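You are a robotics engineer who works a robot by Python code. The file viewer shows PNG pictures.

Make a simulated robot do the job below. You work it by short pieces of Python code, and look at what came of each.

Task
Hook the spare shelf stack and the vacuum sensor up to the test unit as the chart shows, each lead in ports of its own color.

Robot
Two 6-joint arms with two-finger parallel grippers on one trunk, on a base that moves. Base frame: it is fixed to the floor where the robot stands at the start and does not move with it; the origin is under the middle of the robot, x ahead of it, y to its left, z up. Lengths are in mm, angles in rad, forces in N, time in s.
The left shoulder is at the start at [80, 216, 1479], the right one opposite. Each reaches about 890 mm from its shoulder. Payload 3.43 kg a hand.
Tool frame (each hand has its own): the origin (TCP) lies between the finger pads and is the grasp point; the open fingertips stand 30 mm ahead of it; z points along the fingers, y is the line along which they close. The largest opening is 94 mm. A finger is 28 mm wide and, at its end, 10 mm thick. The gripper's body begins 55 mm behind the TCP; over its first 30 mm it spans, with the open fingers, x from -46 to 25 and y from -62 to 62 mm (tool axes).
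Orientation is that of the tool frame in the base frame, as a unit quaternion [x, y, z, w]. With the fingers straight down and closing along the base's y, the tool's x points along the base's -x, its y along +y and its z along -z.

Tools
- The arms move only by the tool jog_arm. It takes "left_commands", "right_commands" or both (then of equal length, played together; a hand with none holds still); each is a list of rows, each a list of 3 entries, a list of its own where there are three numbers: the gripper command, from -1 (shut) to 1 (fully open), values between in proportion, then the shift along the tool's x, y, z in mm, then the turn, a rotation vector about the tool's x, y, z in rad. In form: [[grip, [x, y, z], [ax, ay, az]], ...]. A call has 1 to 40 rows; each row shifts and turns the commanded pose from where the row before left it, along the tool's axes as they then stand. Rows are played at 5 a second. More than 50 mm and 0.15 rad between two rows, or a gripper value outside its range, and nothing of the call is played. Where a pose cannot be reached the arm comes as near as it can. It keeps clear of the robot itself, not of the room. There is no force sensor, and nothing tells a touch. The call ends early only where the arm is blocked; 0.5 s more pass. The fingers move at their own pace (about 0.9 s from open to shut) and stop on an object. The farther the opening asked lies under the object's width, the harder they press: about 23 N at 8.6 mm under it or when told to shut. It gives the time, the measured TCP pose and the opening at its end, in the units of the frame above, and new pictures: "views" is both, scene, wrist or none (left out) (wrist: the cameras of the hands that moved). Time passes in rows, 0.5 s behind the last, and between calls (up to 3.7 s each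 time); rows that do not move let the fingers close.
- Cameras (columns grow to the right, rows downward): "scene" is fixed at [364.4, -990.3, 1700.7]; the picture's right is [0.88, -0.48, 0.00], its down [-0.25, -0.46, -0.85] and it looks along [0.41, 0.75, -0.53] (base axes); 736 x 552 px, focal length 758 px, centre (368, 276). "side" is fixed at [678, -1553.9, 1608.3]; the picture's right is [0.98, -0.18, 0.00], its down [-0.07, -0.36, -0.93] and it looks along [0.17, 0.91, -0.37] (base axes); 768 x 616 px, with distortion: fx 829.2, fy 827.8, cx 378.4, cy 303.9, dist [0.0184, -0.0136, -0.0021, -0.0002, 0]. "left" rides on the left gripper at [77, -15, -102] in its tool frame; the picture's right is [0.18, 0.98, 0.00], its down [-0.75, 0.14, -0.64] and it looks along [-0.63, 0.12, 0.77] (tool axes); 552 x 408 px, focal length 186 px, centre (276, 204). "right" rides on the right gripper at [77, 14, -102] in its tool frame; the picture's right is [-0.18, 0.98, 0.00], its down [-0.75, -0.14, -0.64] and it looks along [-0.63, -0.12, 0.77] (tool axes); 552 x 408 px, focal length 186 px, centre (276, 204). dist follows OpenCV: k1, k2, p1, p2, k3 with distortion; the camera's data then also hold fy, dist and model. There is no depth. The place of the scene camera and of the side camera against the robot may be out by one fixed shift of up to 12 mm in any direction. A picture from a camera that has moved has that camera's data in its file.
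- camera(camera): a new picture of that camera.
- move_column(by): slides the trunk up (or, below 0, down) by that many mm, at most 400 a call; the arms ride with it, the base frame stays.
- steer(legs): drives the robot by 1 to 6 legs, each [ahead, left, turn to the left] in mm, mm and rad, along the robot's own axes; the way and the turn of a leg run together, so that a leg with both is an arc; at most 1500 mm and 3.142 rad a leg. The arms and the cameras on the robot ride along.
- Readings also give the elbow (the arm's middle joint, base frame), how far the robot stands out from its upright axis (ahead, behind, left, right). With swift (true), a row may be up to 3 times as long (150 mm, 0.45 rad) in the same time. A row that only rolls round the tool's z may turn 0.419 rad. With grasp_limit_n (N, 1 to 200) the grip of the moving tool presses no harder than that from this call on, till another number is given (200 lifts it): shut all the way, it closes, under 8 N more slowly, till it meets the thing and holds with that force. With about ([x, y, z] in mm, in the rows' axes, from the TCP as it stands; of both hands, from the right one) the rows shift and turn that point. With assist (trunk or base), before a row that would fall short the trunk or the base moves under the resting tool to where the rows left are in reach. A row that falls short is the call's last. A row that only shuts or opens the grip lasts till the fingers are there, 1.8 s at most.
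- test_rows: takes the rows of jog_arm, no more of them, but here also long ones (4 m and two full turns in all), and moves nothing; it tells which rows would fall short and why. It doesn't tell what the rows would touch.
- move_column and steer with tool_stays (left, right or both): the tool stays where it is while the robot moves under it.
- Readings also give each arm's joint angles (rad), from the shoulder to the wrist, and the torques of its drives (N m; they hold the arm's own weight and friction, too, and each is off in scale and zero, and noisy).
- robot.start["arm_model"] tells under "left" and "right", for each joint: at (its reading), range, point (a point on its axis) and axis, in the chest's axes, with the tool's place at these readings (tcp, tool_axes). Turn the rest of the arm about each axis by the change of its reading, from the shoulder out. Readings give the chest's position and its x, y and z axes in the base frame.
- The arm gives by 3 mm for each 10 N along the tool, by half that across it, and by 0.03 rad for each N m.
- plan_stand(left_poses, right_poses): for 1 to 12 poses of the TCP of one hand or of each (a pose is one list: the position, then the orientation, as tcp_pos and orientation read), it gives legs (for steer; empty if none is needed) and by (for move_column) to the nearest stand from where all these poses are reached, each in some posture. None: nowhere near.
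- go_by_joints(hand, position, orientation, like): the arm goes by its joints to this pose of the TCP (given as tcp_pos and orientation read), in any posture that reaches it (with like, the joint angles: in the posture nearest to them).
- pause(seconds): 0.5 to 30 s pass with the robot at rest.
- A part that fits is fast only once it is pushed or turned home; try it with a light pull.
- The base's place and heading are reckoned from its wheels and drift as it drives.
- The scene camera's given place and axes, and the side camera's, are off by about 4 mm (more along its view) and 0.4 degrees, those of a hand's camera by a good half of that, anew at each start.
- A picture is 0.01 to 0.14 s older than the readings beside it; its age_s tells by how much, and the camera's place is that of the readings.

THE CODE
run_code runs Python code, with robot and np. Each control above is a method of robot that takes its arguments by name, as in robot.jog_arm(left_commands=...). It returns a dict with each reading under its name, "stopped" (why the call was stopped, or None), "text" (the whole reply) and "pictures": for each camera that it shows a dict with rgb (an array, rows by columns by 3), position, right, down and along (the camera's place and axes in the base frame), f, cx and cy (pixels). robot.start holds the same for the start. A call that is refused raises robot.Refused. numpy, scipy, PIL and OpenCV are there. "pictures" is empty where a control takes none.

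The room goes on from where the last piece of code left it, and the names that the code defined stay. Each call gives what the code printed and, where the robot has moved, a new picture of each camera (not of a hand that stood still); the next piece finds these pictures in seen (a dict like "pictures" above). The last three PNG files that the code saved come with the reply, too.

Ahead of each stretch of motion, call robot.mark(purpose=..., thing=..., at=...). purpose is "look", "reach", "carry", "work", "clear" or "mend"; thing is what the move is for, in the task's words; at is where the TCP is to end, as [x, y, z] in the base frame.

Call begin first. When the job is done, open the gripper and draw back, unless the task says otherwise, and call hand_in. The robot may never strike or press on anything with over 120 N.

Request:
begin()

```text
The code runs in /workdir/runs/start0.
time_s: 0.0
left_tcp_pos: [429.7, 257.0, 1012.3]
left_orientation: [0.001, 1.0, 0.0, 0.0]
left_width: 94.0
left_joint angles: [0.119, 0.033, 0.0, 1.972, 0.0, -2.005, -0.12]
left_joint torques: [-1.43, 8.29, -0.62, 5.99, 0.03, -0.03, 0.08]
left_elbow: [128.7, 221.3, 1116.8]
right_tcp_pos: [475.2, -121.7, 1017.5]
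right_orientation: [0.0, 1.0, 0.0, 0.0]
right_width: 93.9
right_joint angles: [-0.232, 0.175, 0.0, 1.812, 0.0, -1.986, 0.232]
right_joint torques: [0.38, 12.49, 0.1, 6.53, 0.05, -0.03, 0.08]
right_elbow: [175.9, -191.7, 1129.9]
trunk travel left (down, up): [-811.0, 29.0]
robot x, y, heading: [-1.0, -0.4, 0.001]
stands out: [522.0, 332.0, 320.0, 304.0]
chest position: [0.1, -0.8, 1478.7]
chest axes: [[1.0, 0.0, -0.0002], [0.0, 1.0, 0.0], [0.0002, 0.0, 1.0]]
at 0 s; pictures: scene, right, left, side
```

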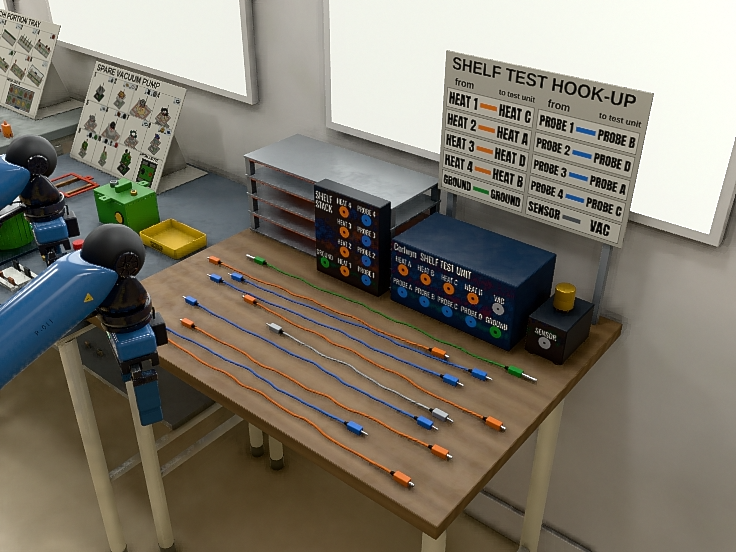

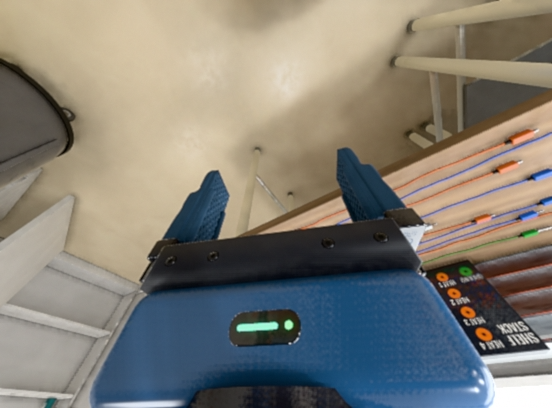

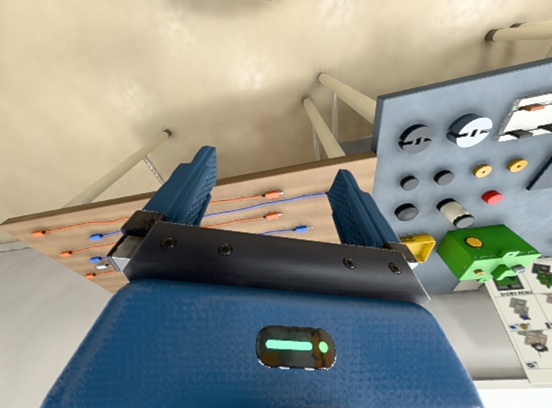

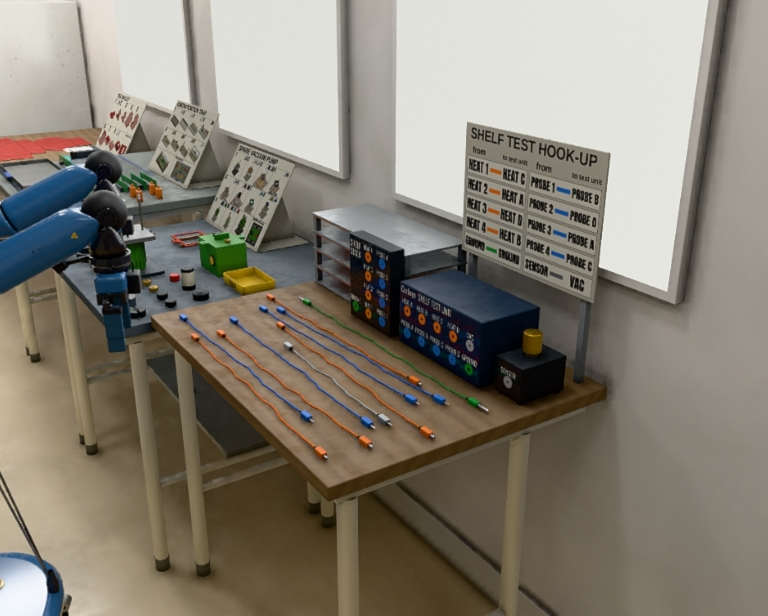

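```python
from PIL import Image
import json
print(robot.start.keys())
for k,v in robot.start.items():
    if k!='pictures': print(k, v if k!='text' else '')
P=robot.start['pictures']
for k,v in P.items():
    print(k,{a:(b if a!='rgb' else b.shape) for a,b in v.items()})
def crop(img,box,s,name):
    im=Image.fromarray(img).crop(box); im=im.resize((im.width*s,im.height*s),Image.LANCZOS); im.save(name)
crop(P['scene']['rgb'],(430,40,670,260),5,'a.png')
crop(P['scene']['rgb'],(300,170,600,390),5,'b.png')
crop(P['side']['rgb'],(335,215,585,415),5,'c.png')
```

```text
dict_keys(['stopped', 'text', 'time_s', 'left_tcp_pos', 'left_orientation', 'left_width', 'left_joint angles', 'left_joint torques', 'left_elbow', 'right_tcp_pos', 'right_orientation', 'right_width', 'right_joint angles', 'right_joint torques', 'right_elbow', 'trunk travel left (down, up)', 'robot x, y, heading', 'stands out', 'chest position', 'chest axes', 'pictures', 'arm_model'])
stopped None
text 
time_s 0.0
left_tcp_pos [429.7, 257.0, 1012.3]
left_orientation [0.001, 1.0, 0.0, 0.0]
left_width 94.0
left_joint angles [0.119, 0.033, 0.0, 1.972, 0.0, -2.005, -0.12]
left_joint torques [-1.43, 8.29, -0.62, 5.99, 0.03, -0.03, 0.08]
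left_elbow [128.7, 221.3, 1116.8]
right_tcp_pos [475.2, -121.7, 1017.5]
right_orientation [0.0, 1.0, 0.0, 0.0]
right_width 93.9
right_joint angles [-0.232, 0.175, 0.0, 1.812, 0.0, -1.986, 0.232]
right_joint torques [0.38, 12.49, 0.1, 6.53, 0.05, -0.03, 0.08]
right_elbow [175.9, -191.7, 1129.9]
trunk travel left (down, up) [-811.0, 29.0]
robot x, y, heading [-1.0, -0.4, 0.001]
stands out [522.0, 332.0, 320.0, 304.0]
chest position [0.1, -0.8, 1478.7]
chest axes [[1.0, 0.0, -0.0002], [0.0, 1.0, 0.0], [0.0002, 0.0, 1.0]]
arm_model {'left': {'at': [0.11868, 0.03246, 0.0, 1.97292, -0.00087, -2.00503, -0.1206], 'range': [[-1.8675, 1.8675], [-1.15192, 2.16421], [0.0, 0.0], [0.03491, 2.56563], [-2.86234, 2.86234], [-2.00713, 2.00713], [-3.00197, 3.00197]], 'point': [[79.7, 215.6, 102.1], [79.7, 215.6, 0.2], [83.2, 216.0, -108.4], [128.2, 221.4, -360.8], [235.2, 234.1, -351.6], [429.7, 257.3, -260.6], [429.7, 257.4, -330.6]], 'axis': [[-0.0002, 0.0, 1.0], [0.1185, -0.993, 0.0], [0.0, 0.0, 0.0], [0.1185, -0.993, 0.0], [-0.9006, -0.1074, -0.4212], [0.1188, -0.9929, -0.0007], [-0.0005, -0.0008, 1.0]], 'slides': [False, False, False, False, False, False, False], 'tcp': [429.8, 257.5, -465.6], 'tool_axes': [[-1.0, 0.0016, -0.0005], [0.0016, 1.0, 0.0008], [0.0005, 0.0008, -1.0]]}, 'right': {'at': [-0.23143, 0.17523, 0.0, 1.81078, 0.0, -1.98601, 0.23143], 'range': [[-1.8675, 1.8675], [-1.15192, 2.16421], [0.0, 0.0], [0.03491, 2.56563], [-2.86234, 2.86234], [-2.00713, 2.00713], [-3.00197, 3.00197]], 'point': [[79.7, -215.7, 102.1], [79.7, -215.7, 0.2], [98.2, -211.3, -106.8], [176.8, -192.8, -350.2], [281.8, -168.1, -343.1], [474.1, -122.7, -255.9], [474.1, -122.7, -325.9]], 'axis': [[0.0002, 0.0, -1.0], [0.2294, -0.9733, 0.0], [0.0, 0.0, 0.0], [0.2294, -0.9733, 0.0], [0.8905, 0.2099, 0.4036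], [0.2294, -0.9733, 0.0001], [0.0002, -0.0001, -1.0]], 'slides': [False, False, False, False, False, False, False], 'tcp': [474.1, -122.7, -460.9], 'tool_axes': [[-1.0, 0.0, -0.0002], [0.0, 1.0, -0.0001], [0.0002, -0.0001, -1.0]]}}
scene {'position': array([ 364.4, -990.3, 1700.7]), 'right': array([ 0.8768, -0.4809,  0.    ]), 'down': array([-0.2528, -0.4608, -0.8508]), 'along': array([ 0.4092,  0.7459, -0.5255]), 'f': 758.3, 'cx': 368.0, 'cy': 276.0, 'age_s': 0.089, 'rgb': (552, 736, 3)}
right {'position': array([ 397.6, -109.9, 1120.1]), 'right': array([1.837e-01, 9.830e-01, 2.000e-04]), 'down': array([ 0.7538, -0.141 ,  0.6418]), 'along': array([ 0.6309, -0.1178, -0.7669]), 'f': 185.9, 'cx': 276.0, 'cy': 204.0, 'age_s': 0.031, 'rgb': (408, 552, 3)}
left {'position': array([ 353.4,  243.6, 1115.4]), 'right': array([-1.831e-01,  9.831e-01,  3.000e-04]), 'down': array([0.7529, 0.14  , 0.643 ]), 'along': array([ 0.6321,  0.118 , -0.7658]), 'f': 185.9, 'cx': 276.0, 'cy': 204.0, 'age_s': 0.046, 'rgb': (408, 552, 3)}
side {'position': array([  678. , -1553.9,  1608.3]), 'right': array([ 0.983 , -0.1834,  0.    ]), 'down': array([-0.0678, -0.3633, -0.9292]), 'along': array([ 0.1704,  0.9134, -0.3696]), 'f': 829.2, 'cx': 378.4, 'cy': 303.9, 'fy': 827.8, 'dist': array([ 0.0184, -0.0136, -0.0021, -0.0002,  0.    ]), 'model': 'radial', 'age_s': 0.114, 'rgb': (616, 768, 3)}
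at 0 s; pictures: a.png, b.png, c.png
```

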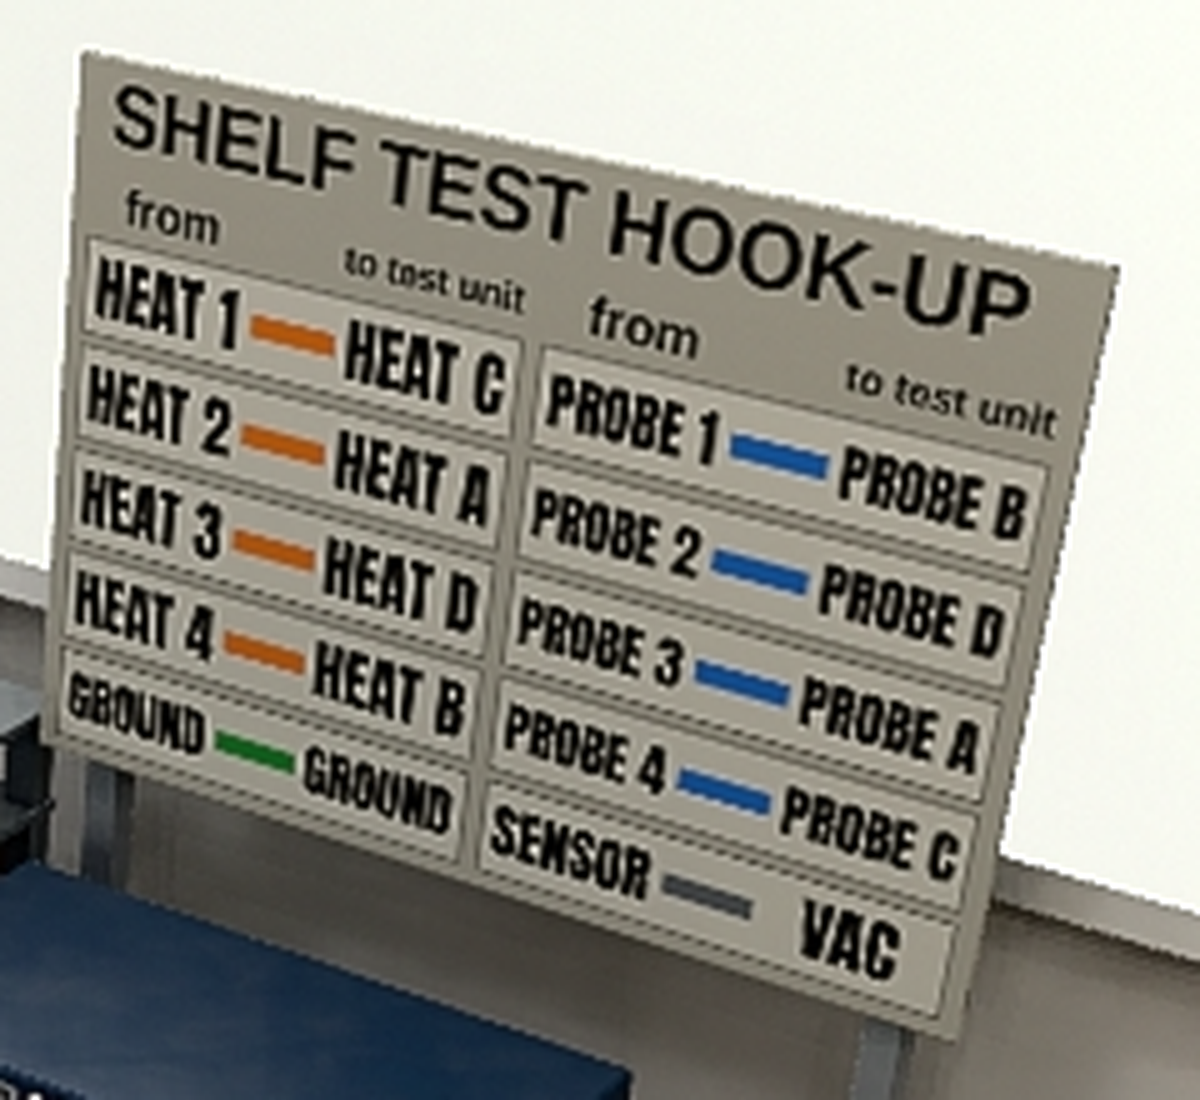

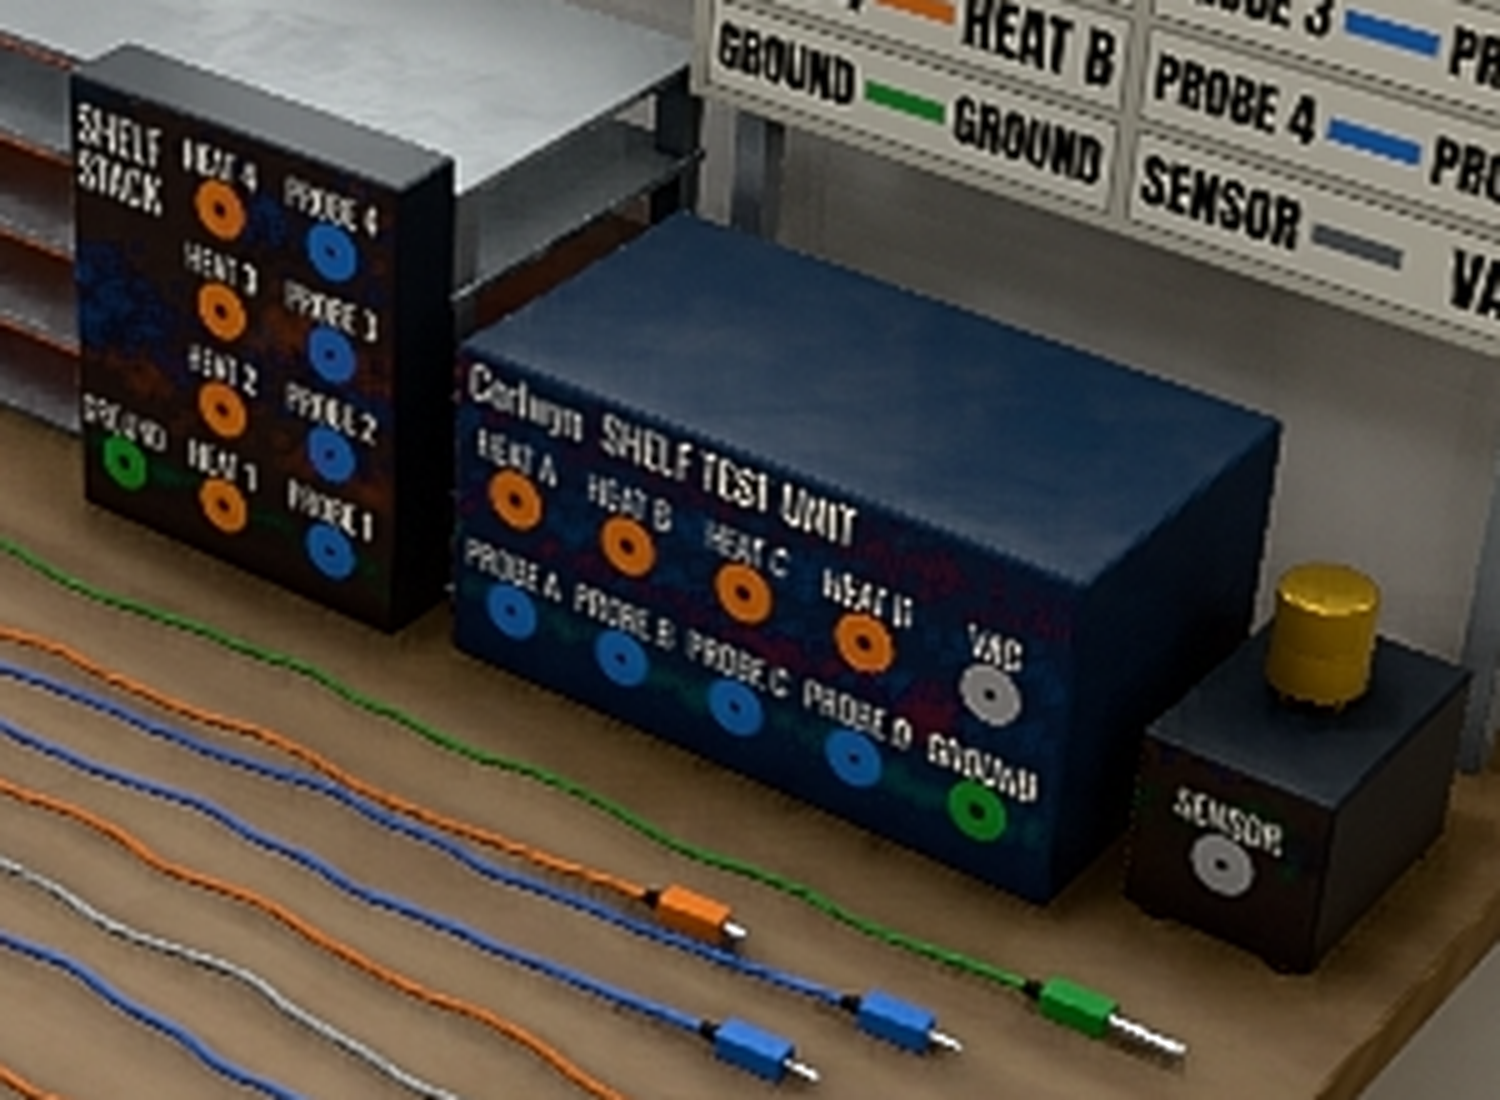

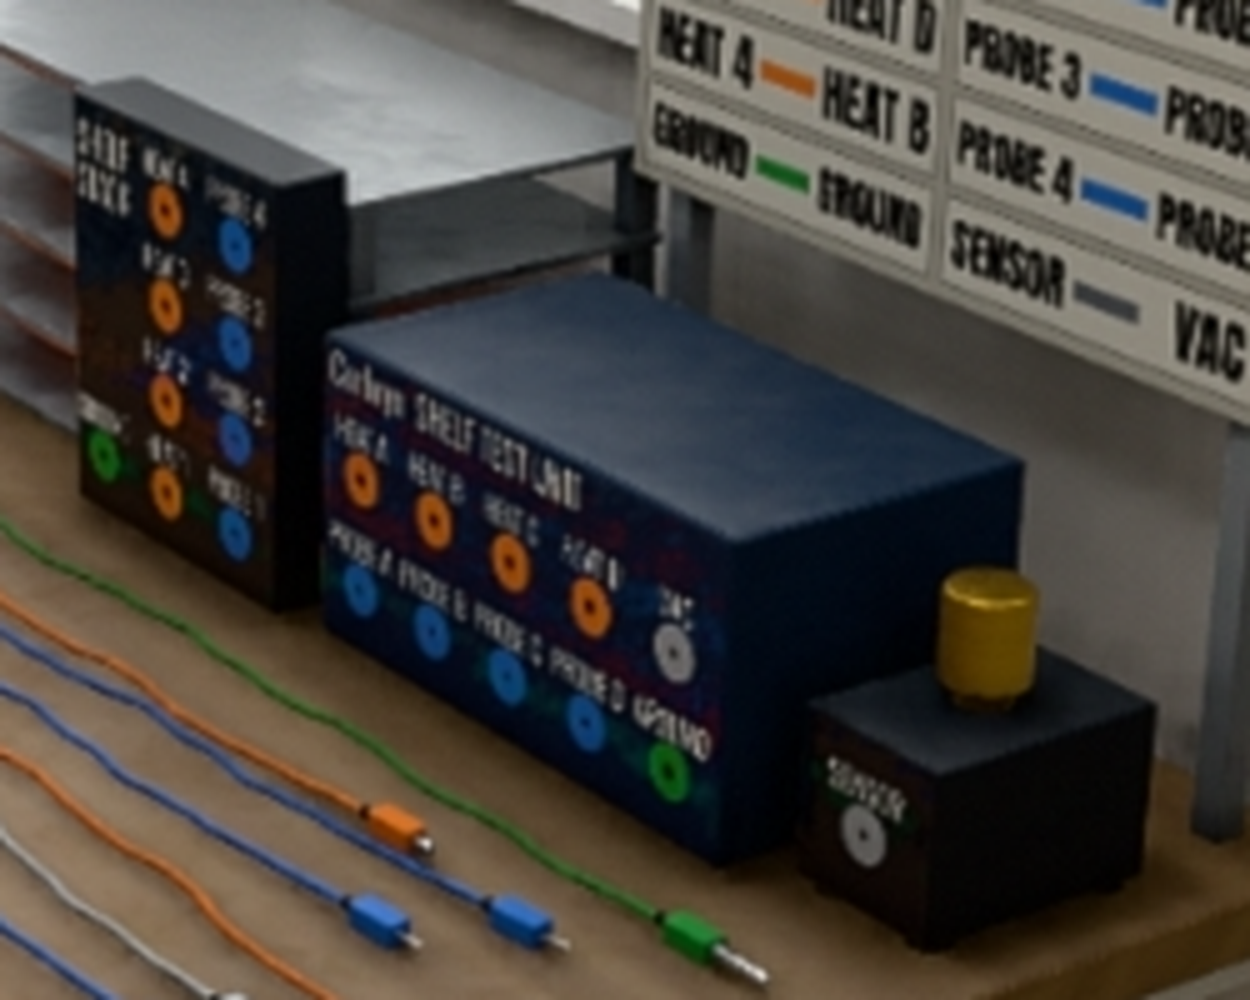

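```python
crop(P['scene']['rgb'],(150,235,350,385),7,'a.png')
crop(P['scene']['rgb'],(330,330,560,510),6,'b.png')
crop(P['side']['rgb'],(160,275,500,475),4,'c.png')
```

```text
at 0 s; pictures: a.png, b.png, c.png
```

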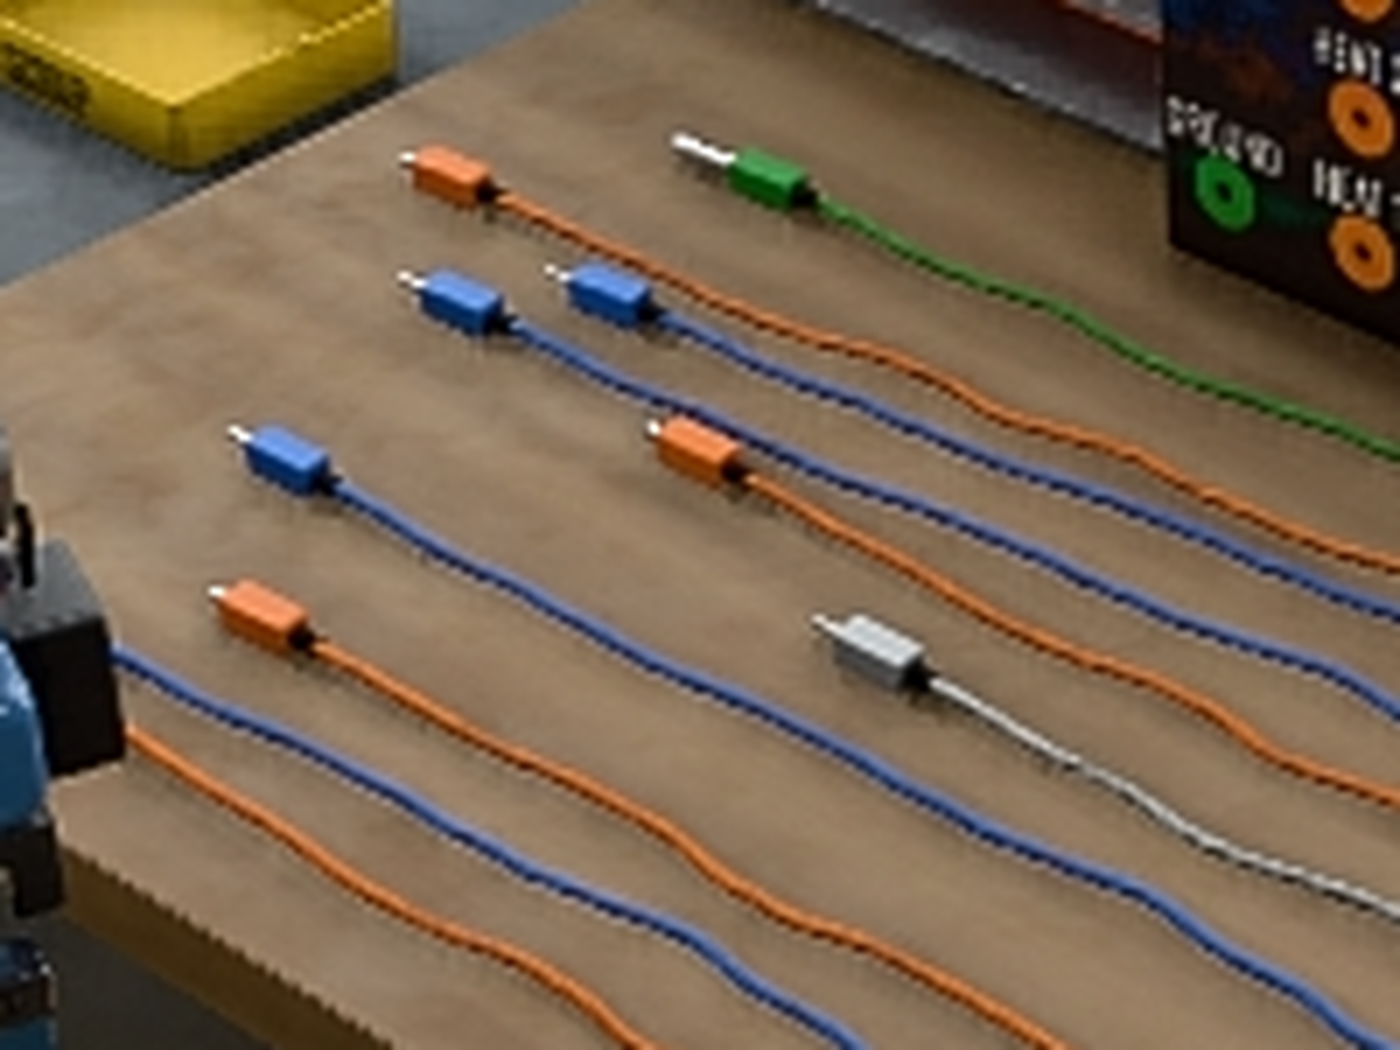

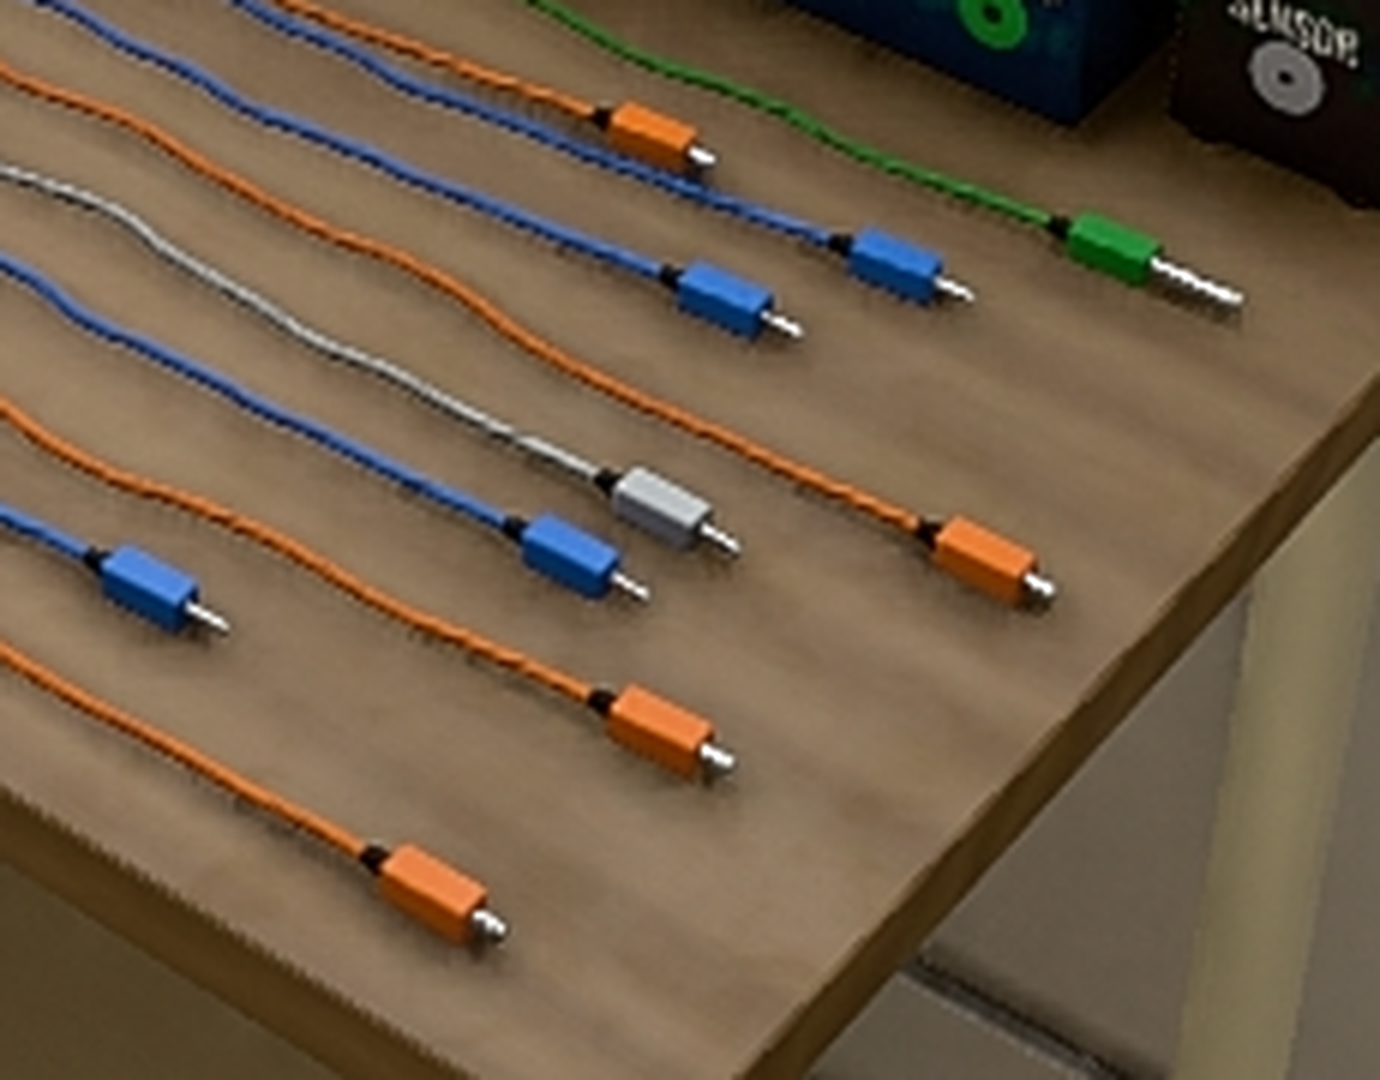

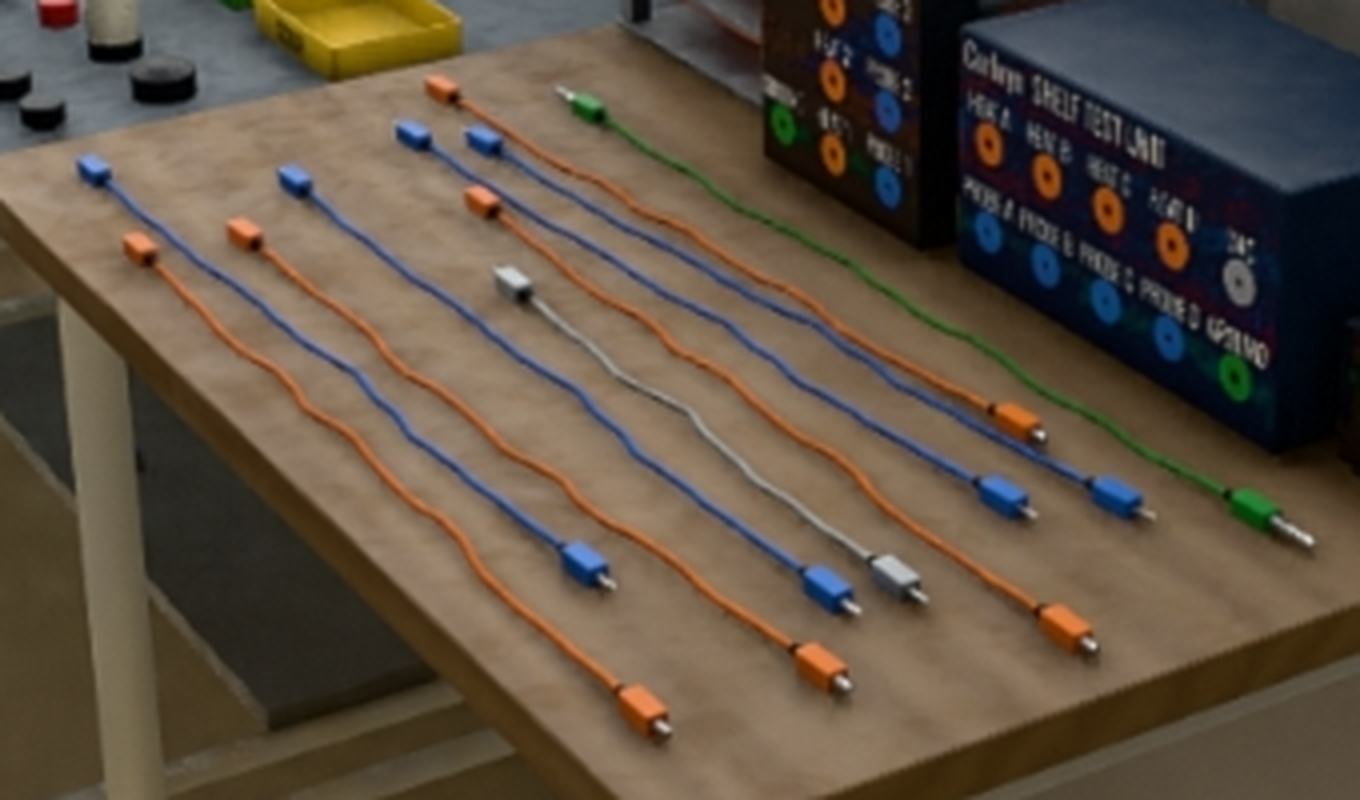

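```python
import cv2
from scipy.spatial.transform import Rotation as Rot
from scipy.optimize import least_squares
np.set_printoptions(precision=2,suppress=True,linewidth=160)
def camR(c):
    M=np.array([c['right'],c['down'],c['along']],float)
    u,s,vt=np.linalg.svd(M); return u@vt
def proj(c,X):
    X=np.atleast_2d(np.array(X,float)); Y=(X-c['position'])@camR(c).T
    x=Y[:,0]/Y[:,2]; y=Y[:,1]/Y[:,2]
    if 'dist' in c and c['dist'] is not None:
        k1,k2,p1,p2,k3=c['dist']; r2=x*x+y*y; f=1+k1*r2+k2*r2*r2+k3*r2**3
        x,y=x*f+2*p1*x*y+p2*(r2+2*x*x), y*f+p1*(r2+2*y*y)+2*p2*x*y
    return np.c_[c['f']*x+c['cx'], c.get('fy',c['f'])*y+c['cy']]
def ray(c,uv):
    x=(uv[0]-c['cx'])/c['f']; y=(uv[1]-c['cy'])/c.get('fy',c['f'])
    if 'dist' in c and c['dist'] is not None:
        x,y=cv2.undistortPoints(np.array([[[x,y]]],float),np.eye(3),np.array(c['dist'],float))[0,0]
    d=camR(c).T@np.array([x,y,1.]); return d/np.linalg.norm(d)
def tri(obs):
    A=np.zeros((3,3));b=np.zeros(3)
    for c,uv in obs:
        d=ray(c,uv);M=np.eye(3)-np.outer(d,d);A+=M;b+=M@c['position']
    X=np.linalg.solve(A,b)
    return X,[proj(c,X)[0]-np.array(uv) for c,uv in obs]
def onplane(c,uv,p0,n):
    d=ray(c,uv); return c['position']+d*((np.array(p0)-c['position'])@n)/(d@n)
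def onz(c,uv,z): return onplane(c,uv,[0,0,z],np.array([0,0,1.]))
# pixel coords continuous (corner at 0,0)
sc=lambda x,y:(300+x/5,170+y/5); sd=lambda x,y:(335+x/5,215+y/5)
ports_px={'H4':(sc(220,208),sd(166,211)),'H3':(sc(221,311),sd(166,306)),'H2':(sc(222,409),sd(167,400)),'H1':(sc(224,505),sd(167,492)),
'P4':(sc(331,251),sd(235,246)),'P3':(sc(330,354),sd(235,344)),'P2':(sc(330,454),sd(235,439)),'P1':(sc(329,551),sd(235,533)),'G1':(sc(124,462),sd(104,456)),
'HA':(sc(515,499),sd(361,481)),'HB':(sc(627,545),sd(434,521)),'HC':(sc(743,593),sd(510,563)),'HD':(sc(863,642),sd(591,607)),'VAC':(sc(989,694),sd(673,653)),
'PA':(sc(511,610),sd(360,590)),'PB':(sc(621,658),sd(432,632)),'PC':(sc(735,707),sd(507,676)),'PD':(sc(853,758),sd(586,722)),'G2':(sc(976,810),sd(669,772)),'S':(sc(1221,864),sd(863,835))}
ports0={}
for k,(a,b) in ports_px.items():
    X,e=tri([(P['scene'],a),(P['side'],b)]); ports0[k]=X; print(k,X,e[0],e[1])
a_=lambda x,y:(150+x/7,235+y/7); b_=lambda x,y:(330+x/6,330+y/6); c_=lambda x,y:(160+x/4,275+y/4)
plug_px={'gL':(a_(768,178),c_(588,107)),'gR':(b_(1112,249),c_(1254,509)),
'o1L':(a_(451,177),c_(442,90)),'o1R':(b_(652,137),c_(1017,422)),
'b1L':(a_(609,294),c_(484,141)),'b1R':(b_(894,265),c_(1116,498)),
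'b2L':(a_(460,302),c_(413,135)),'b2R':(b_(724,298),c_(1003,497)),
'o2L':(a_(696,451),c_(483,202)),'o2R':(b_(984,562),c_(1066,626)),
'sL':(a_(877,651),c_(513,283)),'sR':(b_(660,508),c_(896,576)),
'b3L':(a_(286,459),c_(295,181)),'b3R':(b_(569,555),c_(827,589)),
'o3L':(a_(262,615),c_(244,234)),'o3R':(b_(659,730),c_(820,667)),
'b4R':(b_(149,589),c_(585,564)),'o4R':(b_(432,894),c_(643,708))}
plugs0={}
for k,(a,b) in plug_px.items():
    X,e=tri([(P['scene'],a),(P['side'],b)]); plugs0[k]=X; print(k,X,e[0],e[1])
```

```text
H4 [991.28 254.9  995.43] [ 0.   -0.01] [-0.    0.01]
H3 [990.75 254.33 948.25] [ 0.08 -0.18] [-0.09  0.14]
H2 [991.33 256.25 900.06] [ 0.08 -0.18] [-0.1   0.15]
H1 [990.88 255.13 853.2 ] [ 0.09 -0.19] [-0.11  0.16]
P4 [1013.54  200.49  995.01] [ 0.04 -0.08] [-0.04  0.07]
P3 [1013.93  202.15  946.78] [ 0.04 -0.09] [-0.04  0.07]
P2 [1013.84  201.93  899.63] [ 0.08 -0.18] [-0.1   0.15]
P1 [1014.04  203.15  851.54] [ 0.12 -0.25] [-0.14  0.21]
G1 [969.21 309.14 852.42] [ 0.02 -0.04] [-0.02  0.04]
HA [1056.45  124.04  906.67] [ 0.07 -0.15] [-0.08  0.13]
HB [1077.88   73.38  906.26] [ 0.12 -0.25] [-0.13  0.21]
HC [1099.07   22.63  905.86] [ 0.16 -0.35] [-0.19  0.29]
HD [1121.27  -26.41  904.63] [ 0.22 -0.47] [-0.26  0.4 ]
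VAC [1141.3   -78.78  905.33] [ 0.23 -0.49] [-0.27  0.42]
PA [1056.89  125.29  852.59] [ 0.1  -0.21] [-0.12  0.18]
PB [1078.     73.87  852.45] [ 0.17 -0.37] [-0.21  0.31]
PC [1099.1    22.82  852.34] [ 0.21 -0.44] [-0.25  0.37]
PD [1120.42  -27.67  851.9 ] [ 0.27 -0.57] [-0.32  0.48]
G2 [1142.33  -77.34  850.68] [ 0.22 -0.47] [-0.27  0.4 ]
S [1200.6  -150.48  852.49] [ 0.32 -0.68] [-0.39  0.59]
gL [861.25 426.34 826.92] [-0.08  0.16] [ 0.09 -0.13]
gR [1128.25 -161.82  820.23] [ 0.31 -0.64] [-0.38  0.54]
o1L [771.62 477.86 825.65] [-0.17  0.33] [ 0.19 -0.26]
o1R [1034.4   -48.4   820.93] [ 0.17 -0.35] [-0.21  0.29]
b1L [791.84 386.88 824.52] [-0.16  0.29] [ 0.18 -0.23]
b1R [1065.05 -135.84  819.45] [ 0.17 -0.34] [-0.2   0.28]
b2L [748.7  402.83 825.57] [-0.2   0.37] [ 0.23 -0.29]
b2R [1010.06 -124.73  819.89] [ 0.09 -0.17] [-0.1   0.14]
o2L [783.9  291.68 823.42] [-0.14  0.26] [ 0.16 -0.2 ]
o2R [1009.95 -255.26  820.49] [ 0.38 -0.75] [-0.46  0.61]
sL [791.62 170.83 823.4 ] [-0.11  0.2 ] [ 0.12 -0.15]
sR [ 942.31 -192.94  819.76] [ 0.19 -0.38] [-0.23  0.3 ]
b3L [674.15 344.7  824.1 ] [-0.29  0.51] [ 0.32 -0.39]
b3R [ 908.71 -197.07  819.22] [-0.01  0.02] [ 0.01 -0.01]
o3L [643.08 269.13 824.21] [-0.41  0.7 ] [ 0.45 -0.51]
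o3R [ 893.48 -266.11  819.19] [ 0.02 -0.03] [-0.02  0.02]
b4R [ 798.54 -153.08  819.8 ] [-0.03  0.05] [ 0.03 -0.04]
o4R [ 810.07 -287.19  819.75] [ 0.1  -0.18] [-0.12  0.13]
at 0 s; pictures: none, as the robot has not moved
```

```python
crop(P['scene']['rgb'],(60,210,220,440),5,'a.png')
crop(P['side']['rgb'],(50,140,180,365),5,'b.png')
im=np.vstack([P['right']['rgb'],P['left']['rgb']])
crop(im,(0,0,552,816),2,'c.png')
for cam in ['scene','side']:
    for d in [(0,0,0),(0,0,-30),(0,47,-30),(0,-47,-30),(-77,14,102),(46,-62,55),(-25,-62,55),(0,0,135),(0,0,205)]:
        print(cam,d,proj(P[cam],np.array(robot.start['right_tcp_pos'])+d))
```

```text
scene (0, 0, 0) [[136.97 386.27]]
scene (0, 0, -30) [[140.38 402.76]]
scene (0, 47, -30) [[132.08 383.85]]
scene (0, -47, -30) [[149.25 422.96]]
scene (-77, 14, 102) [[ 61.74 337.47]]
scene (46, -62, 55) [[177.32 369.78]]
scene (-25, -62, 55) [[122.77 386.67]]
scene (0, 0, 135) [[120.27 305.49]]
scene (0, 0, 205) [[110.62 258.83]]
side (0, 0, 0) [[121.18 327.28]]
side (0, 0, -30) [[123.1  342.48]]
side (0, 47, -30) [[125.56 332.25]]
side (0, -47, -30) [[120.5  353.31]]
side (-77, 14, 102) [[ 69.45 273.82]]
side (46, -62, 55) [[141.77 309.98]]
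side (-25, -62, 55) [[ 98.5  312.81]]
side (0, 0, 135) [[112.15 255.93]]
side (0, 0, 205) [[107.18 216.9 ]]
at 0 s; pictures: a.png, b.png, c.png
```

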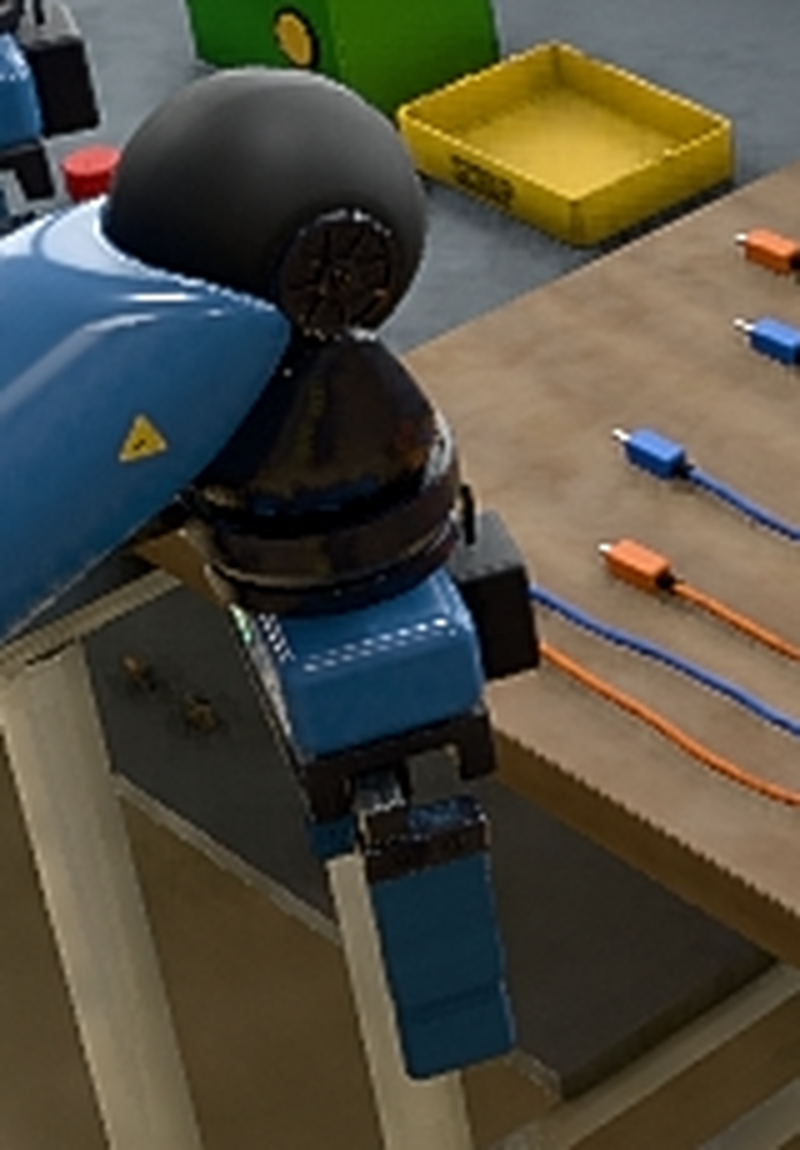

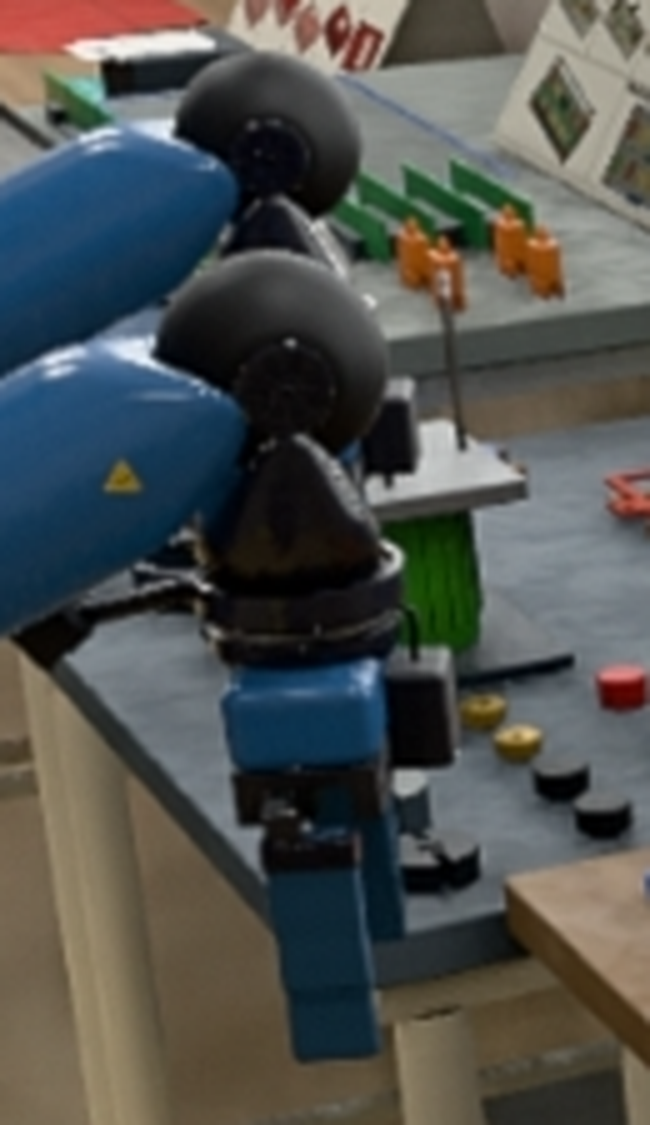

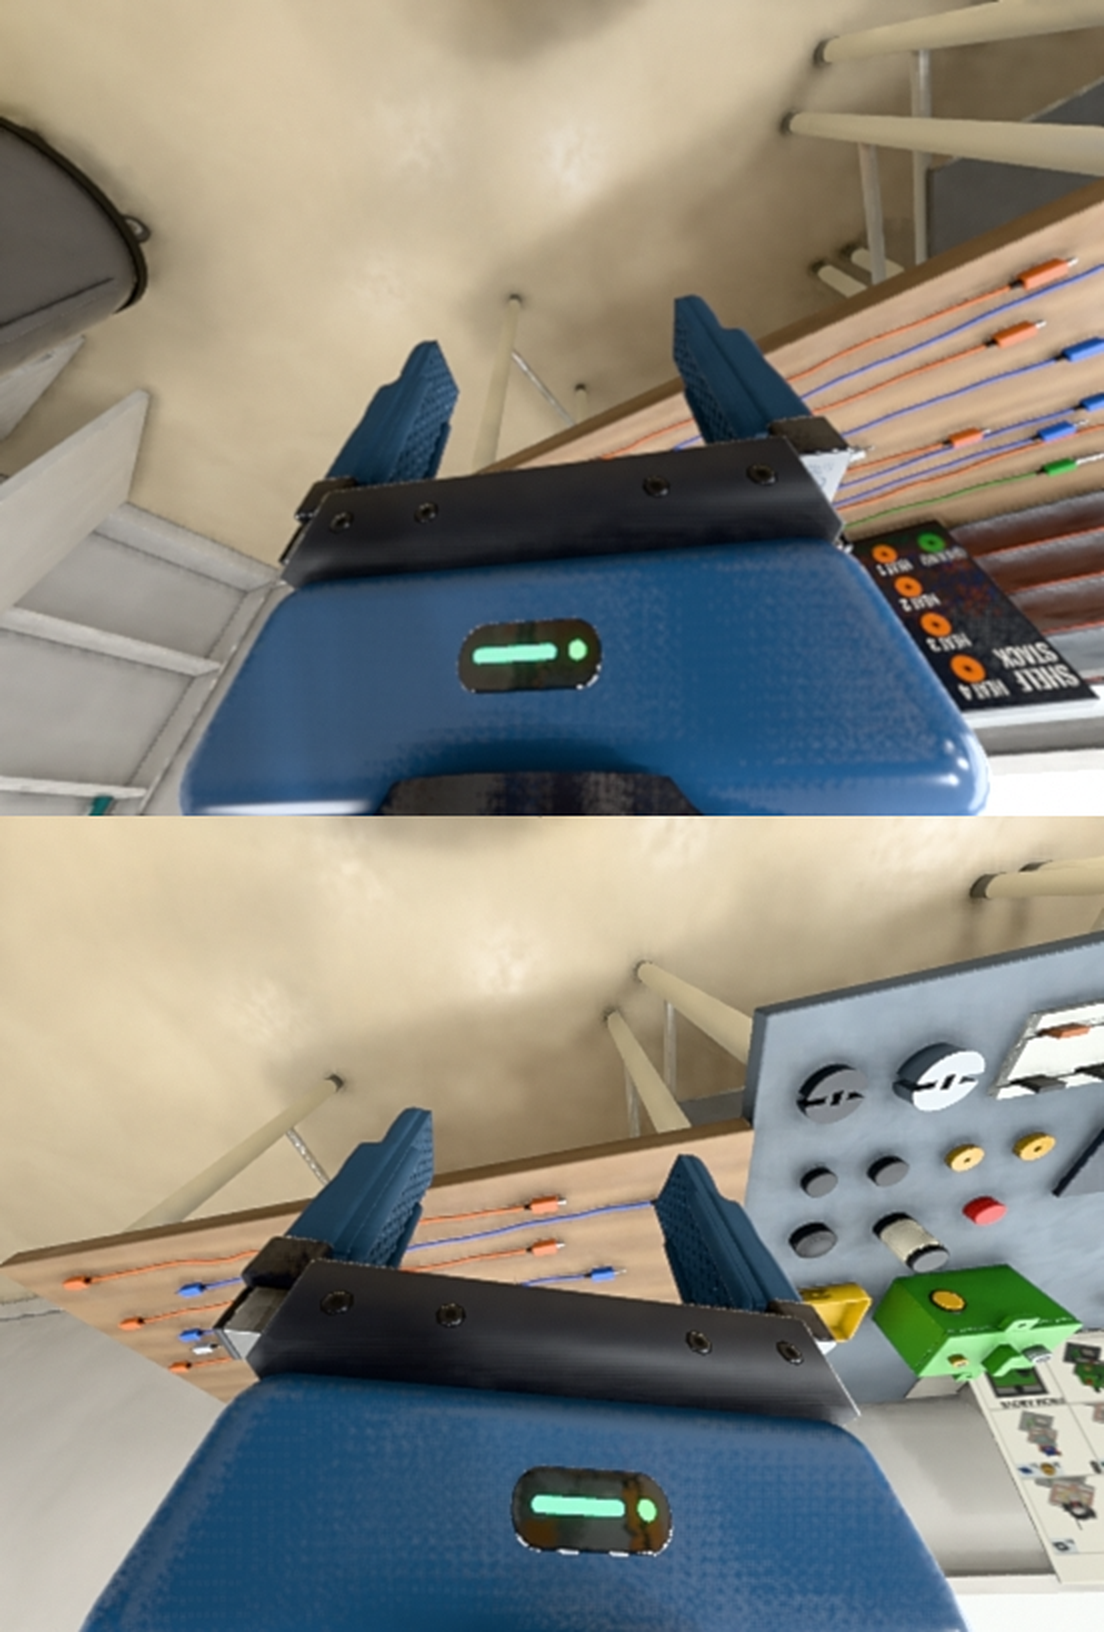

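```python
d=ports0['PA']-ports0['G2']+ports0['HA']-ports0['VAC']; ang=np.arctan2(-d[0],d[1]); print('ang',ang,np.degrees(ang))
d=sum(ports0['H%d'%i]-ports0['P%d'%i] for i in range(1,5))+2*(ports0['G1']-ports0['P1']); print(np.degrees(np.arctan2(-d[0],d[1])))
Uv=np.array([np.cos(ang),np.sin(ang),0]);Vv=np.array([-np.sin(ang),np.cos(ang),0]);Zv=np.array([0,0,1.])
RT=np.array([Uv,Vv,Zv])
plugs0['b4L']=onz(P['side'],c_(93,171),825); plugs0['o4L']=onz(P['side'],c_(140,248),824)
for k,v in ports0.items(): print(k,RT@v)
for k,v in plugs0.items(): print(k,RT@v)
for n,(a,b) in {'fr':((436,533),(329,488)),'br':((622,323),(606,388))}.items():
    X,e=tri([(P['scene'],a),(P['side'],b)]); print(n,X,RT@X,e)
print('fl',RT@onz(P['side'],(151,316),816))
def planview(c,z,U0=450,U1=1250,V0=-750,V1=250,s=1.4):
    vv,uu=np.meshgrid(np.arange(V1,V0,-1/s),np.arange(U1,U0,-1/s))
    X=np.c_[uu.ravel(),vv.ravel(),np.full(uu.size,z)]@RT
    p=(proj(c,X)-0.5).astype(np.float32).reshape(uu.shape+(2,))
    im=cv2.remap(c['rgb'],p[...,0],p[...,1],cv2.INTER_CUBIC)
    for u in range(int(np.ceil(U0/100))*100,U1,100): cv2.putText(im,str(u),(0,int((U1-u)*s)),0,0.5,(255,255,255),1); cv2.line(im,(0,int((U1-u)*s)),(15,int((U1-u)*s)),(255,255,255))
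    for v in range(int(np.ceil(V0/100))*100,V1,100): cv2.putText(im,str(v),(int((V1-v)*s),28),0,0.5,(255,255,255),1); cv2.line(im,(int((V1-v)*s),0),(int((V1-v)*s),15),(255,255,255))
    return im
Image.fromarray(planview(P['scene'],817)).save('a.png')
Image.fromarray(planview(P['side'],817)).save('b.png')
```

```text
ang 0.3976449691041228 22.78337847427625
23.047963673930376
H4 [1012.64 -148.86  995.43]
H3 [1011.94 -149.18  948.25]
H2 [1013.21 -147.64  900.06]
H1 [1012.37 -148.5   853.2 ]
P4 [1012.1  -207.65  995.01]
P3 [1013.1  -206.26  946.78]
P2 [1012.93 -206.43  899.63]
P1 [1013.59 -205.39  851.54]
G1 [1013.3   -90.31  852.42]
HA [1022.06 -294.74  906.67]
HB [1022.2  -349.75  906.26]
HC [1022.08 -404.75  905.86]
HD [1023.55 -458.56  904.63]
VAC [1021.75 -514.6   905.33]
PA [1022.94 -293.77  852.59]
PB [1022.5  -349.35  852.45]
PC [1022.18 -404.59  852.34]
PD [1022.28 -459.4   851.9 ]
G2 [1023.25 -513.67  850.68]
S [1048.65 -603.67  852.49]
gL [959.15  59.56 826.92]
gR [ 977.55 -586.11  820.23]
o1L [896.47 141.77 825.65]
o1R [ 934.95 -445.19  820.93]
b1L [879.88  50.05 824.52]
b1R [ 929.34 -537.68  819.45]
b2L [846.27  81.47 825.57]
b2R [ 882.95 -506.14  819.89]
o2L [835.69 -34.64 823.42]
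o2R [ 832.3  -626.45  820.49]
sL [ 796.01 -149.05  823.4 ]
sR [ 794.07 -542.8   819.76]
b3L [755.04  56.74 824.1 ]
b3R [ 761.5  -533.59  819.22]
o3L [697.12  -0.9  824.21]
o3R [ 720.72 -591.34  819.19]
b4R [ 676.95 -450.36  819.8 ]
o4R [ 635.65 -578.48  819.75]
b4L [655.8  135.25 825.  ]
o4L [636.64  11.57 824.  ]
fr [ 808.9  -388.83  809.2 ] [ 595.21 -671.73  809.2 ] [array([ 1.31, -2.42]), array([-1.61,  1.73])]
br [1422.31 -133.95  810.61] [1259.46 -674.29  810.61] [array([ 0.03, -0.05]), array([-0.03,  0.05])]
fl [600.25 210.97 816.  ]
at 0 s; pictures: a.png, b.png
```

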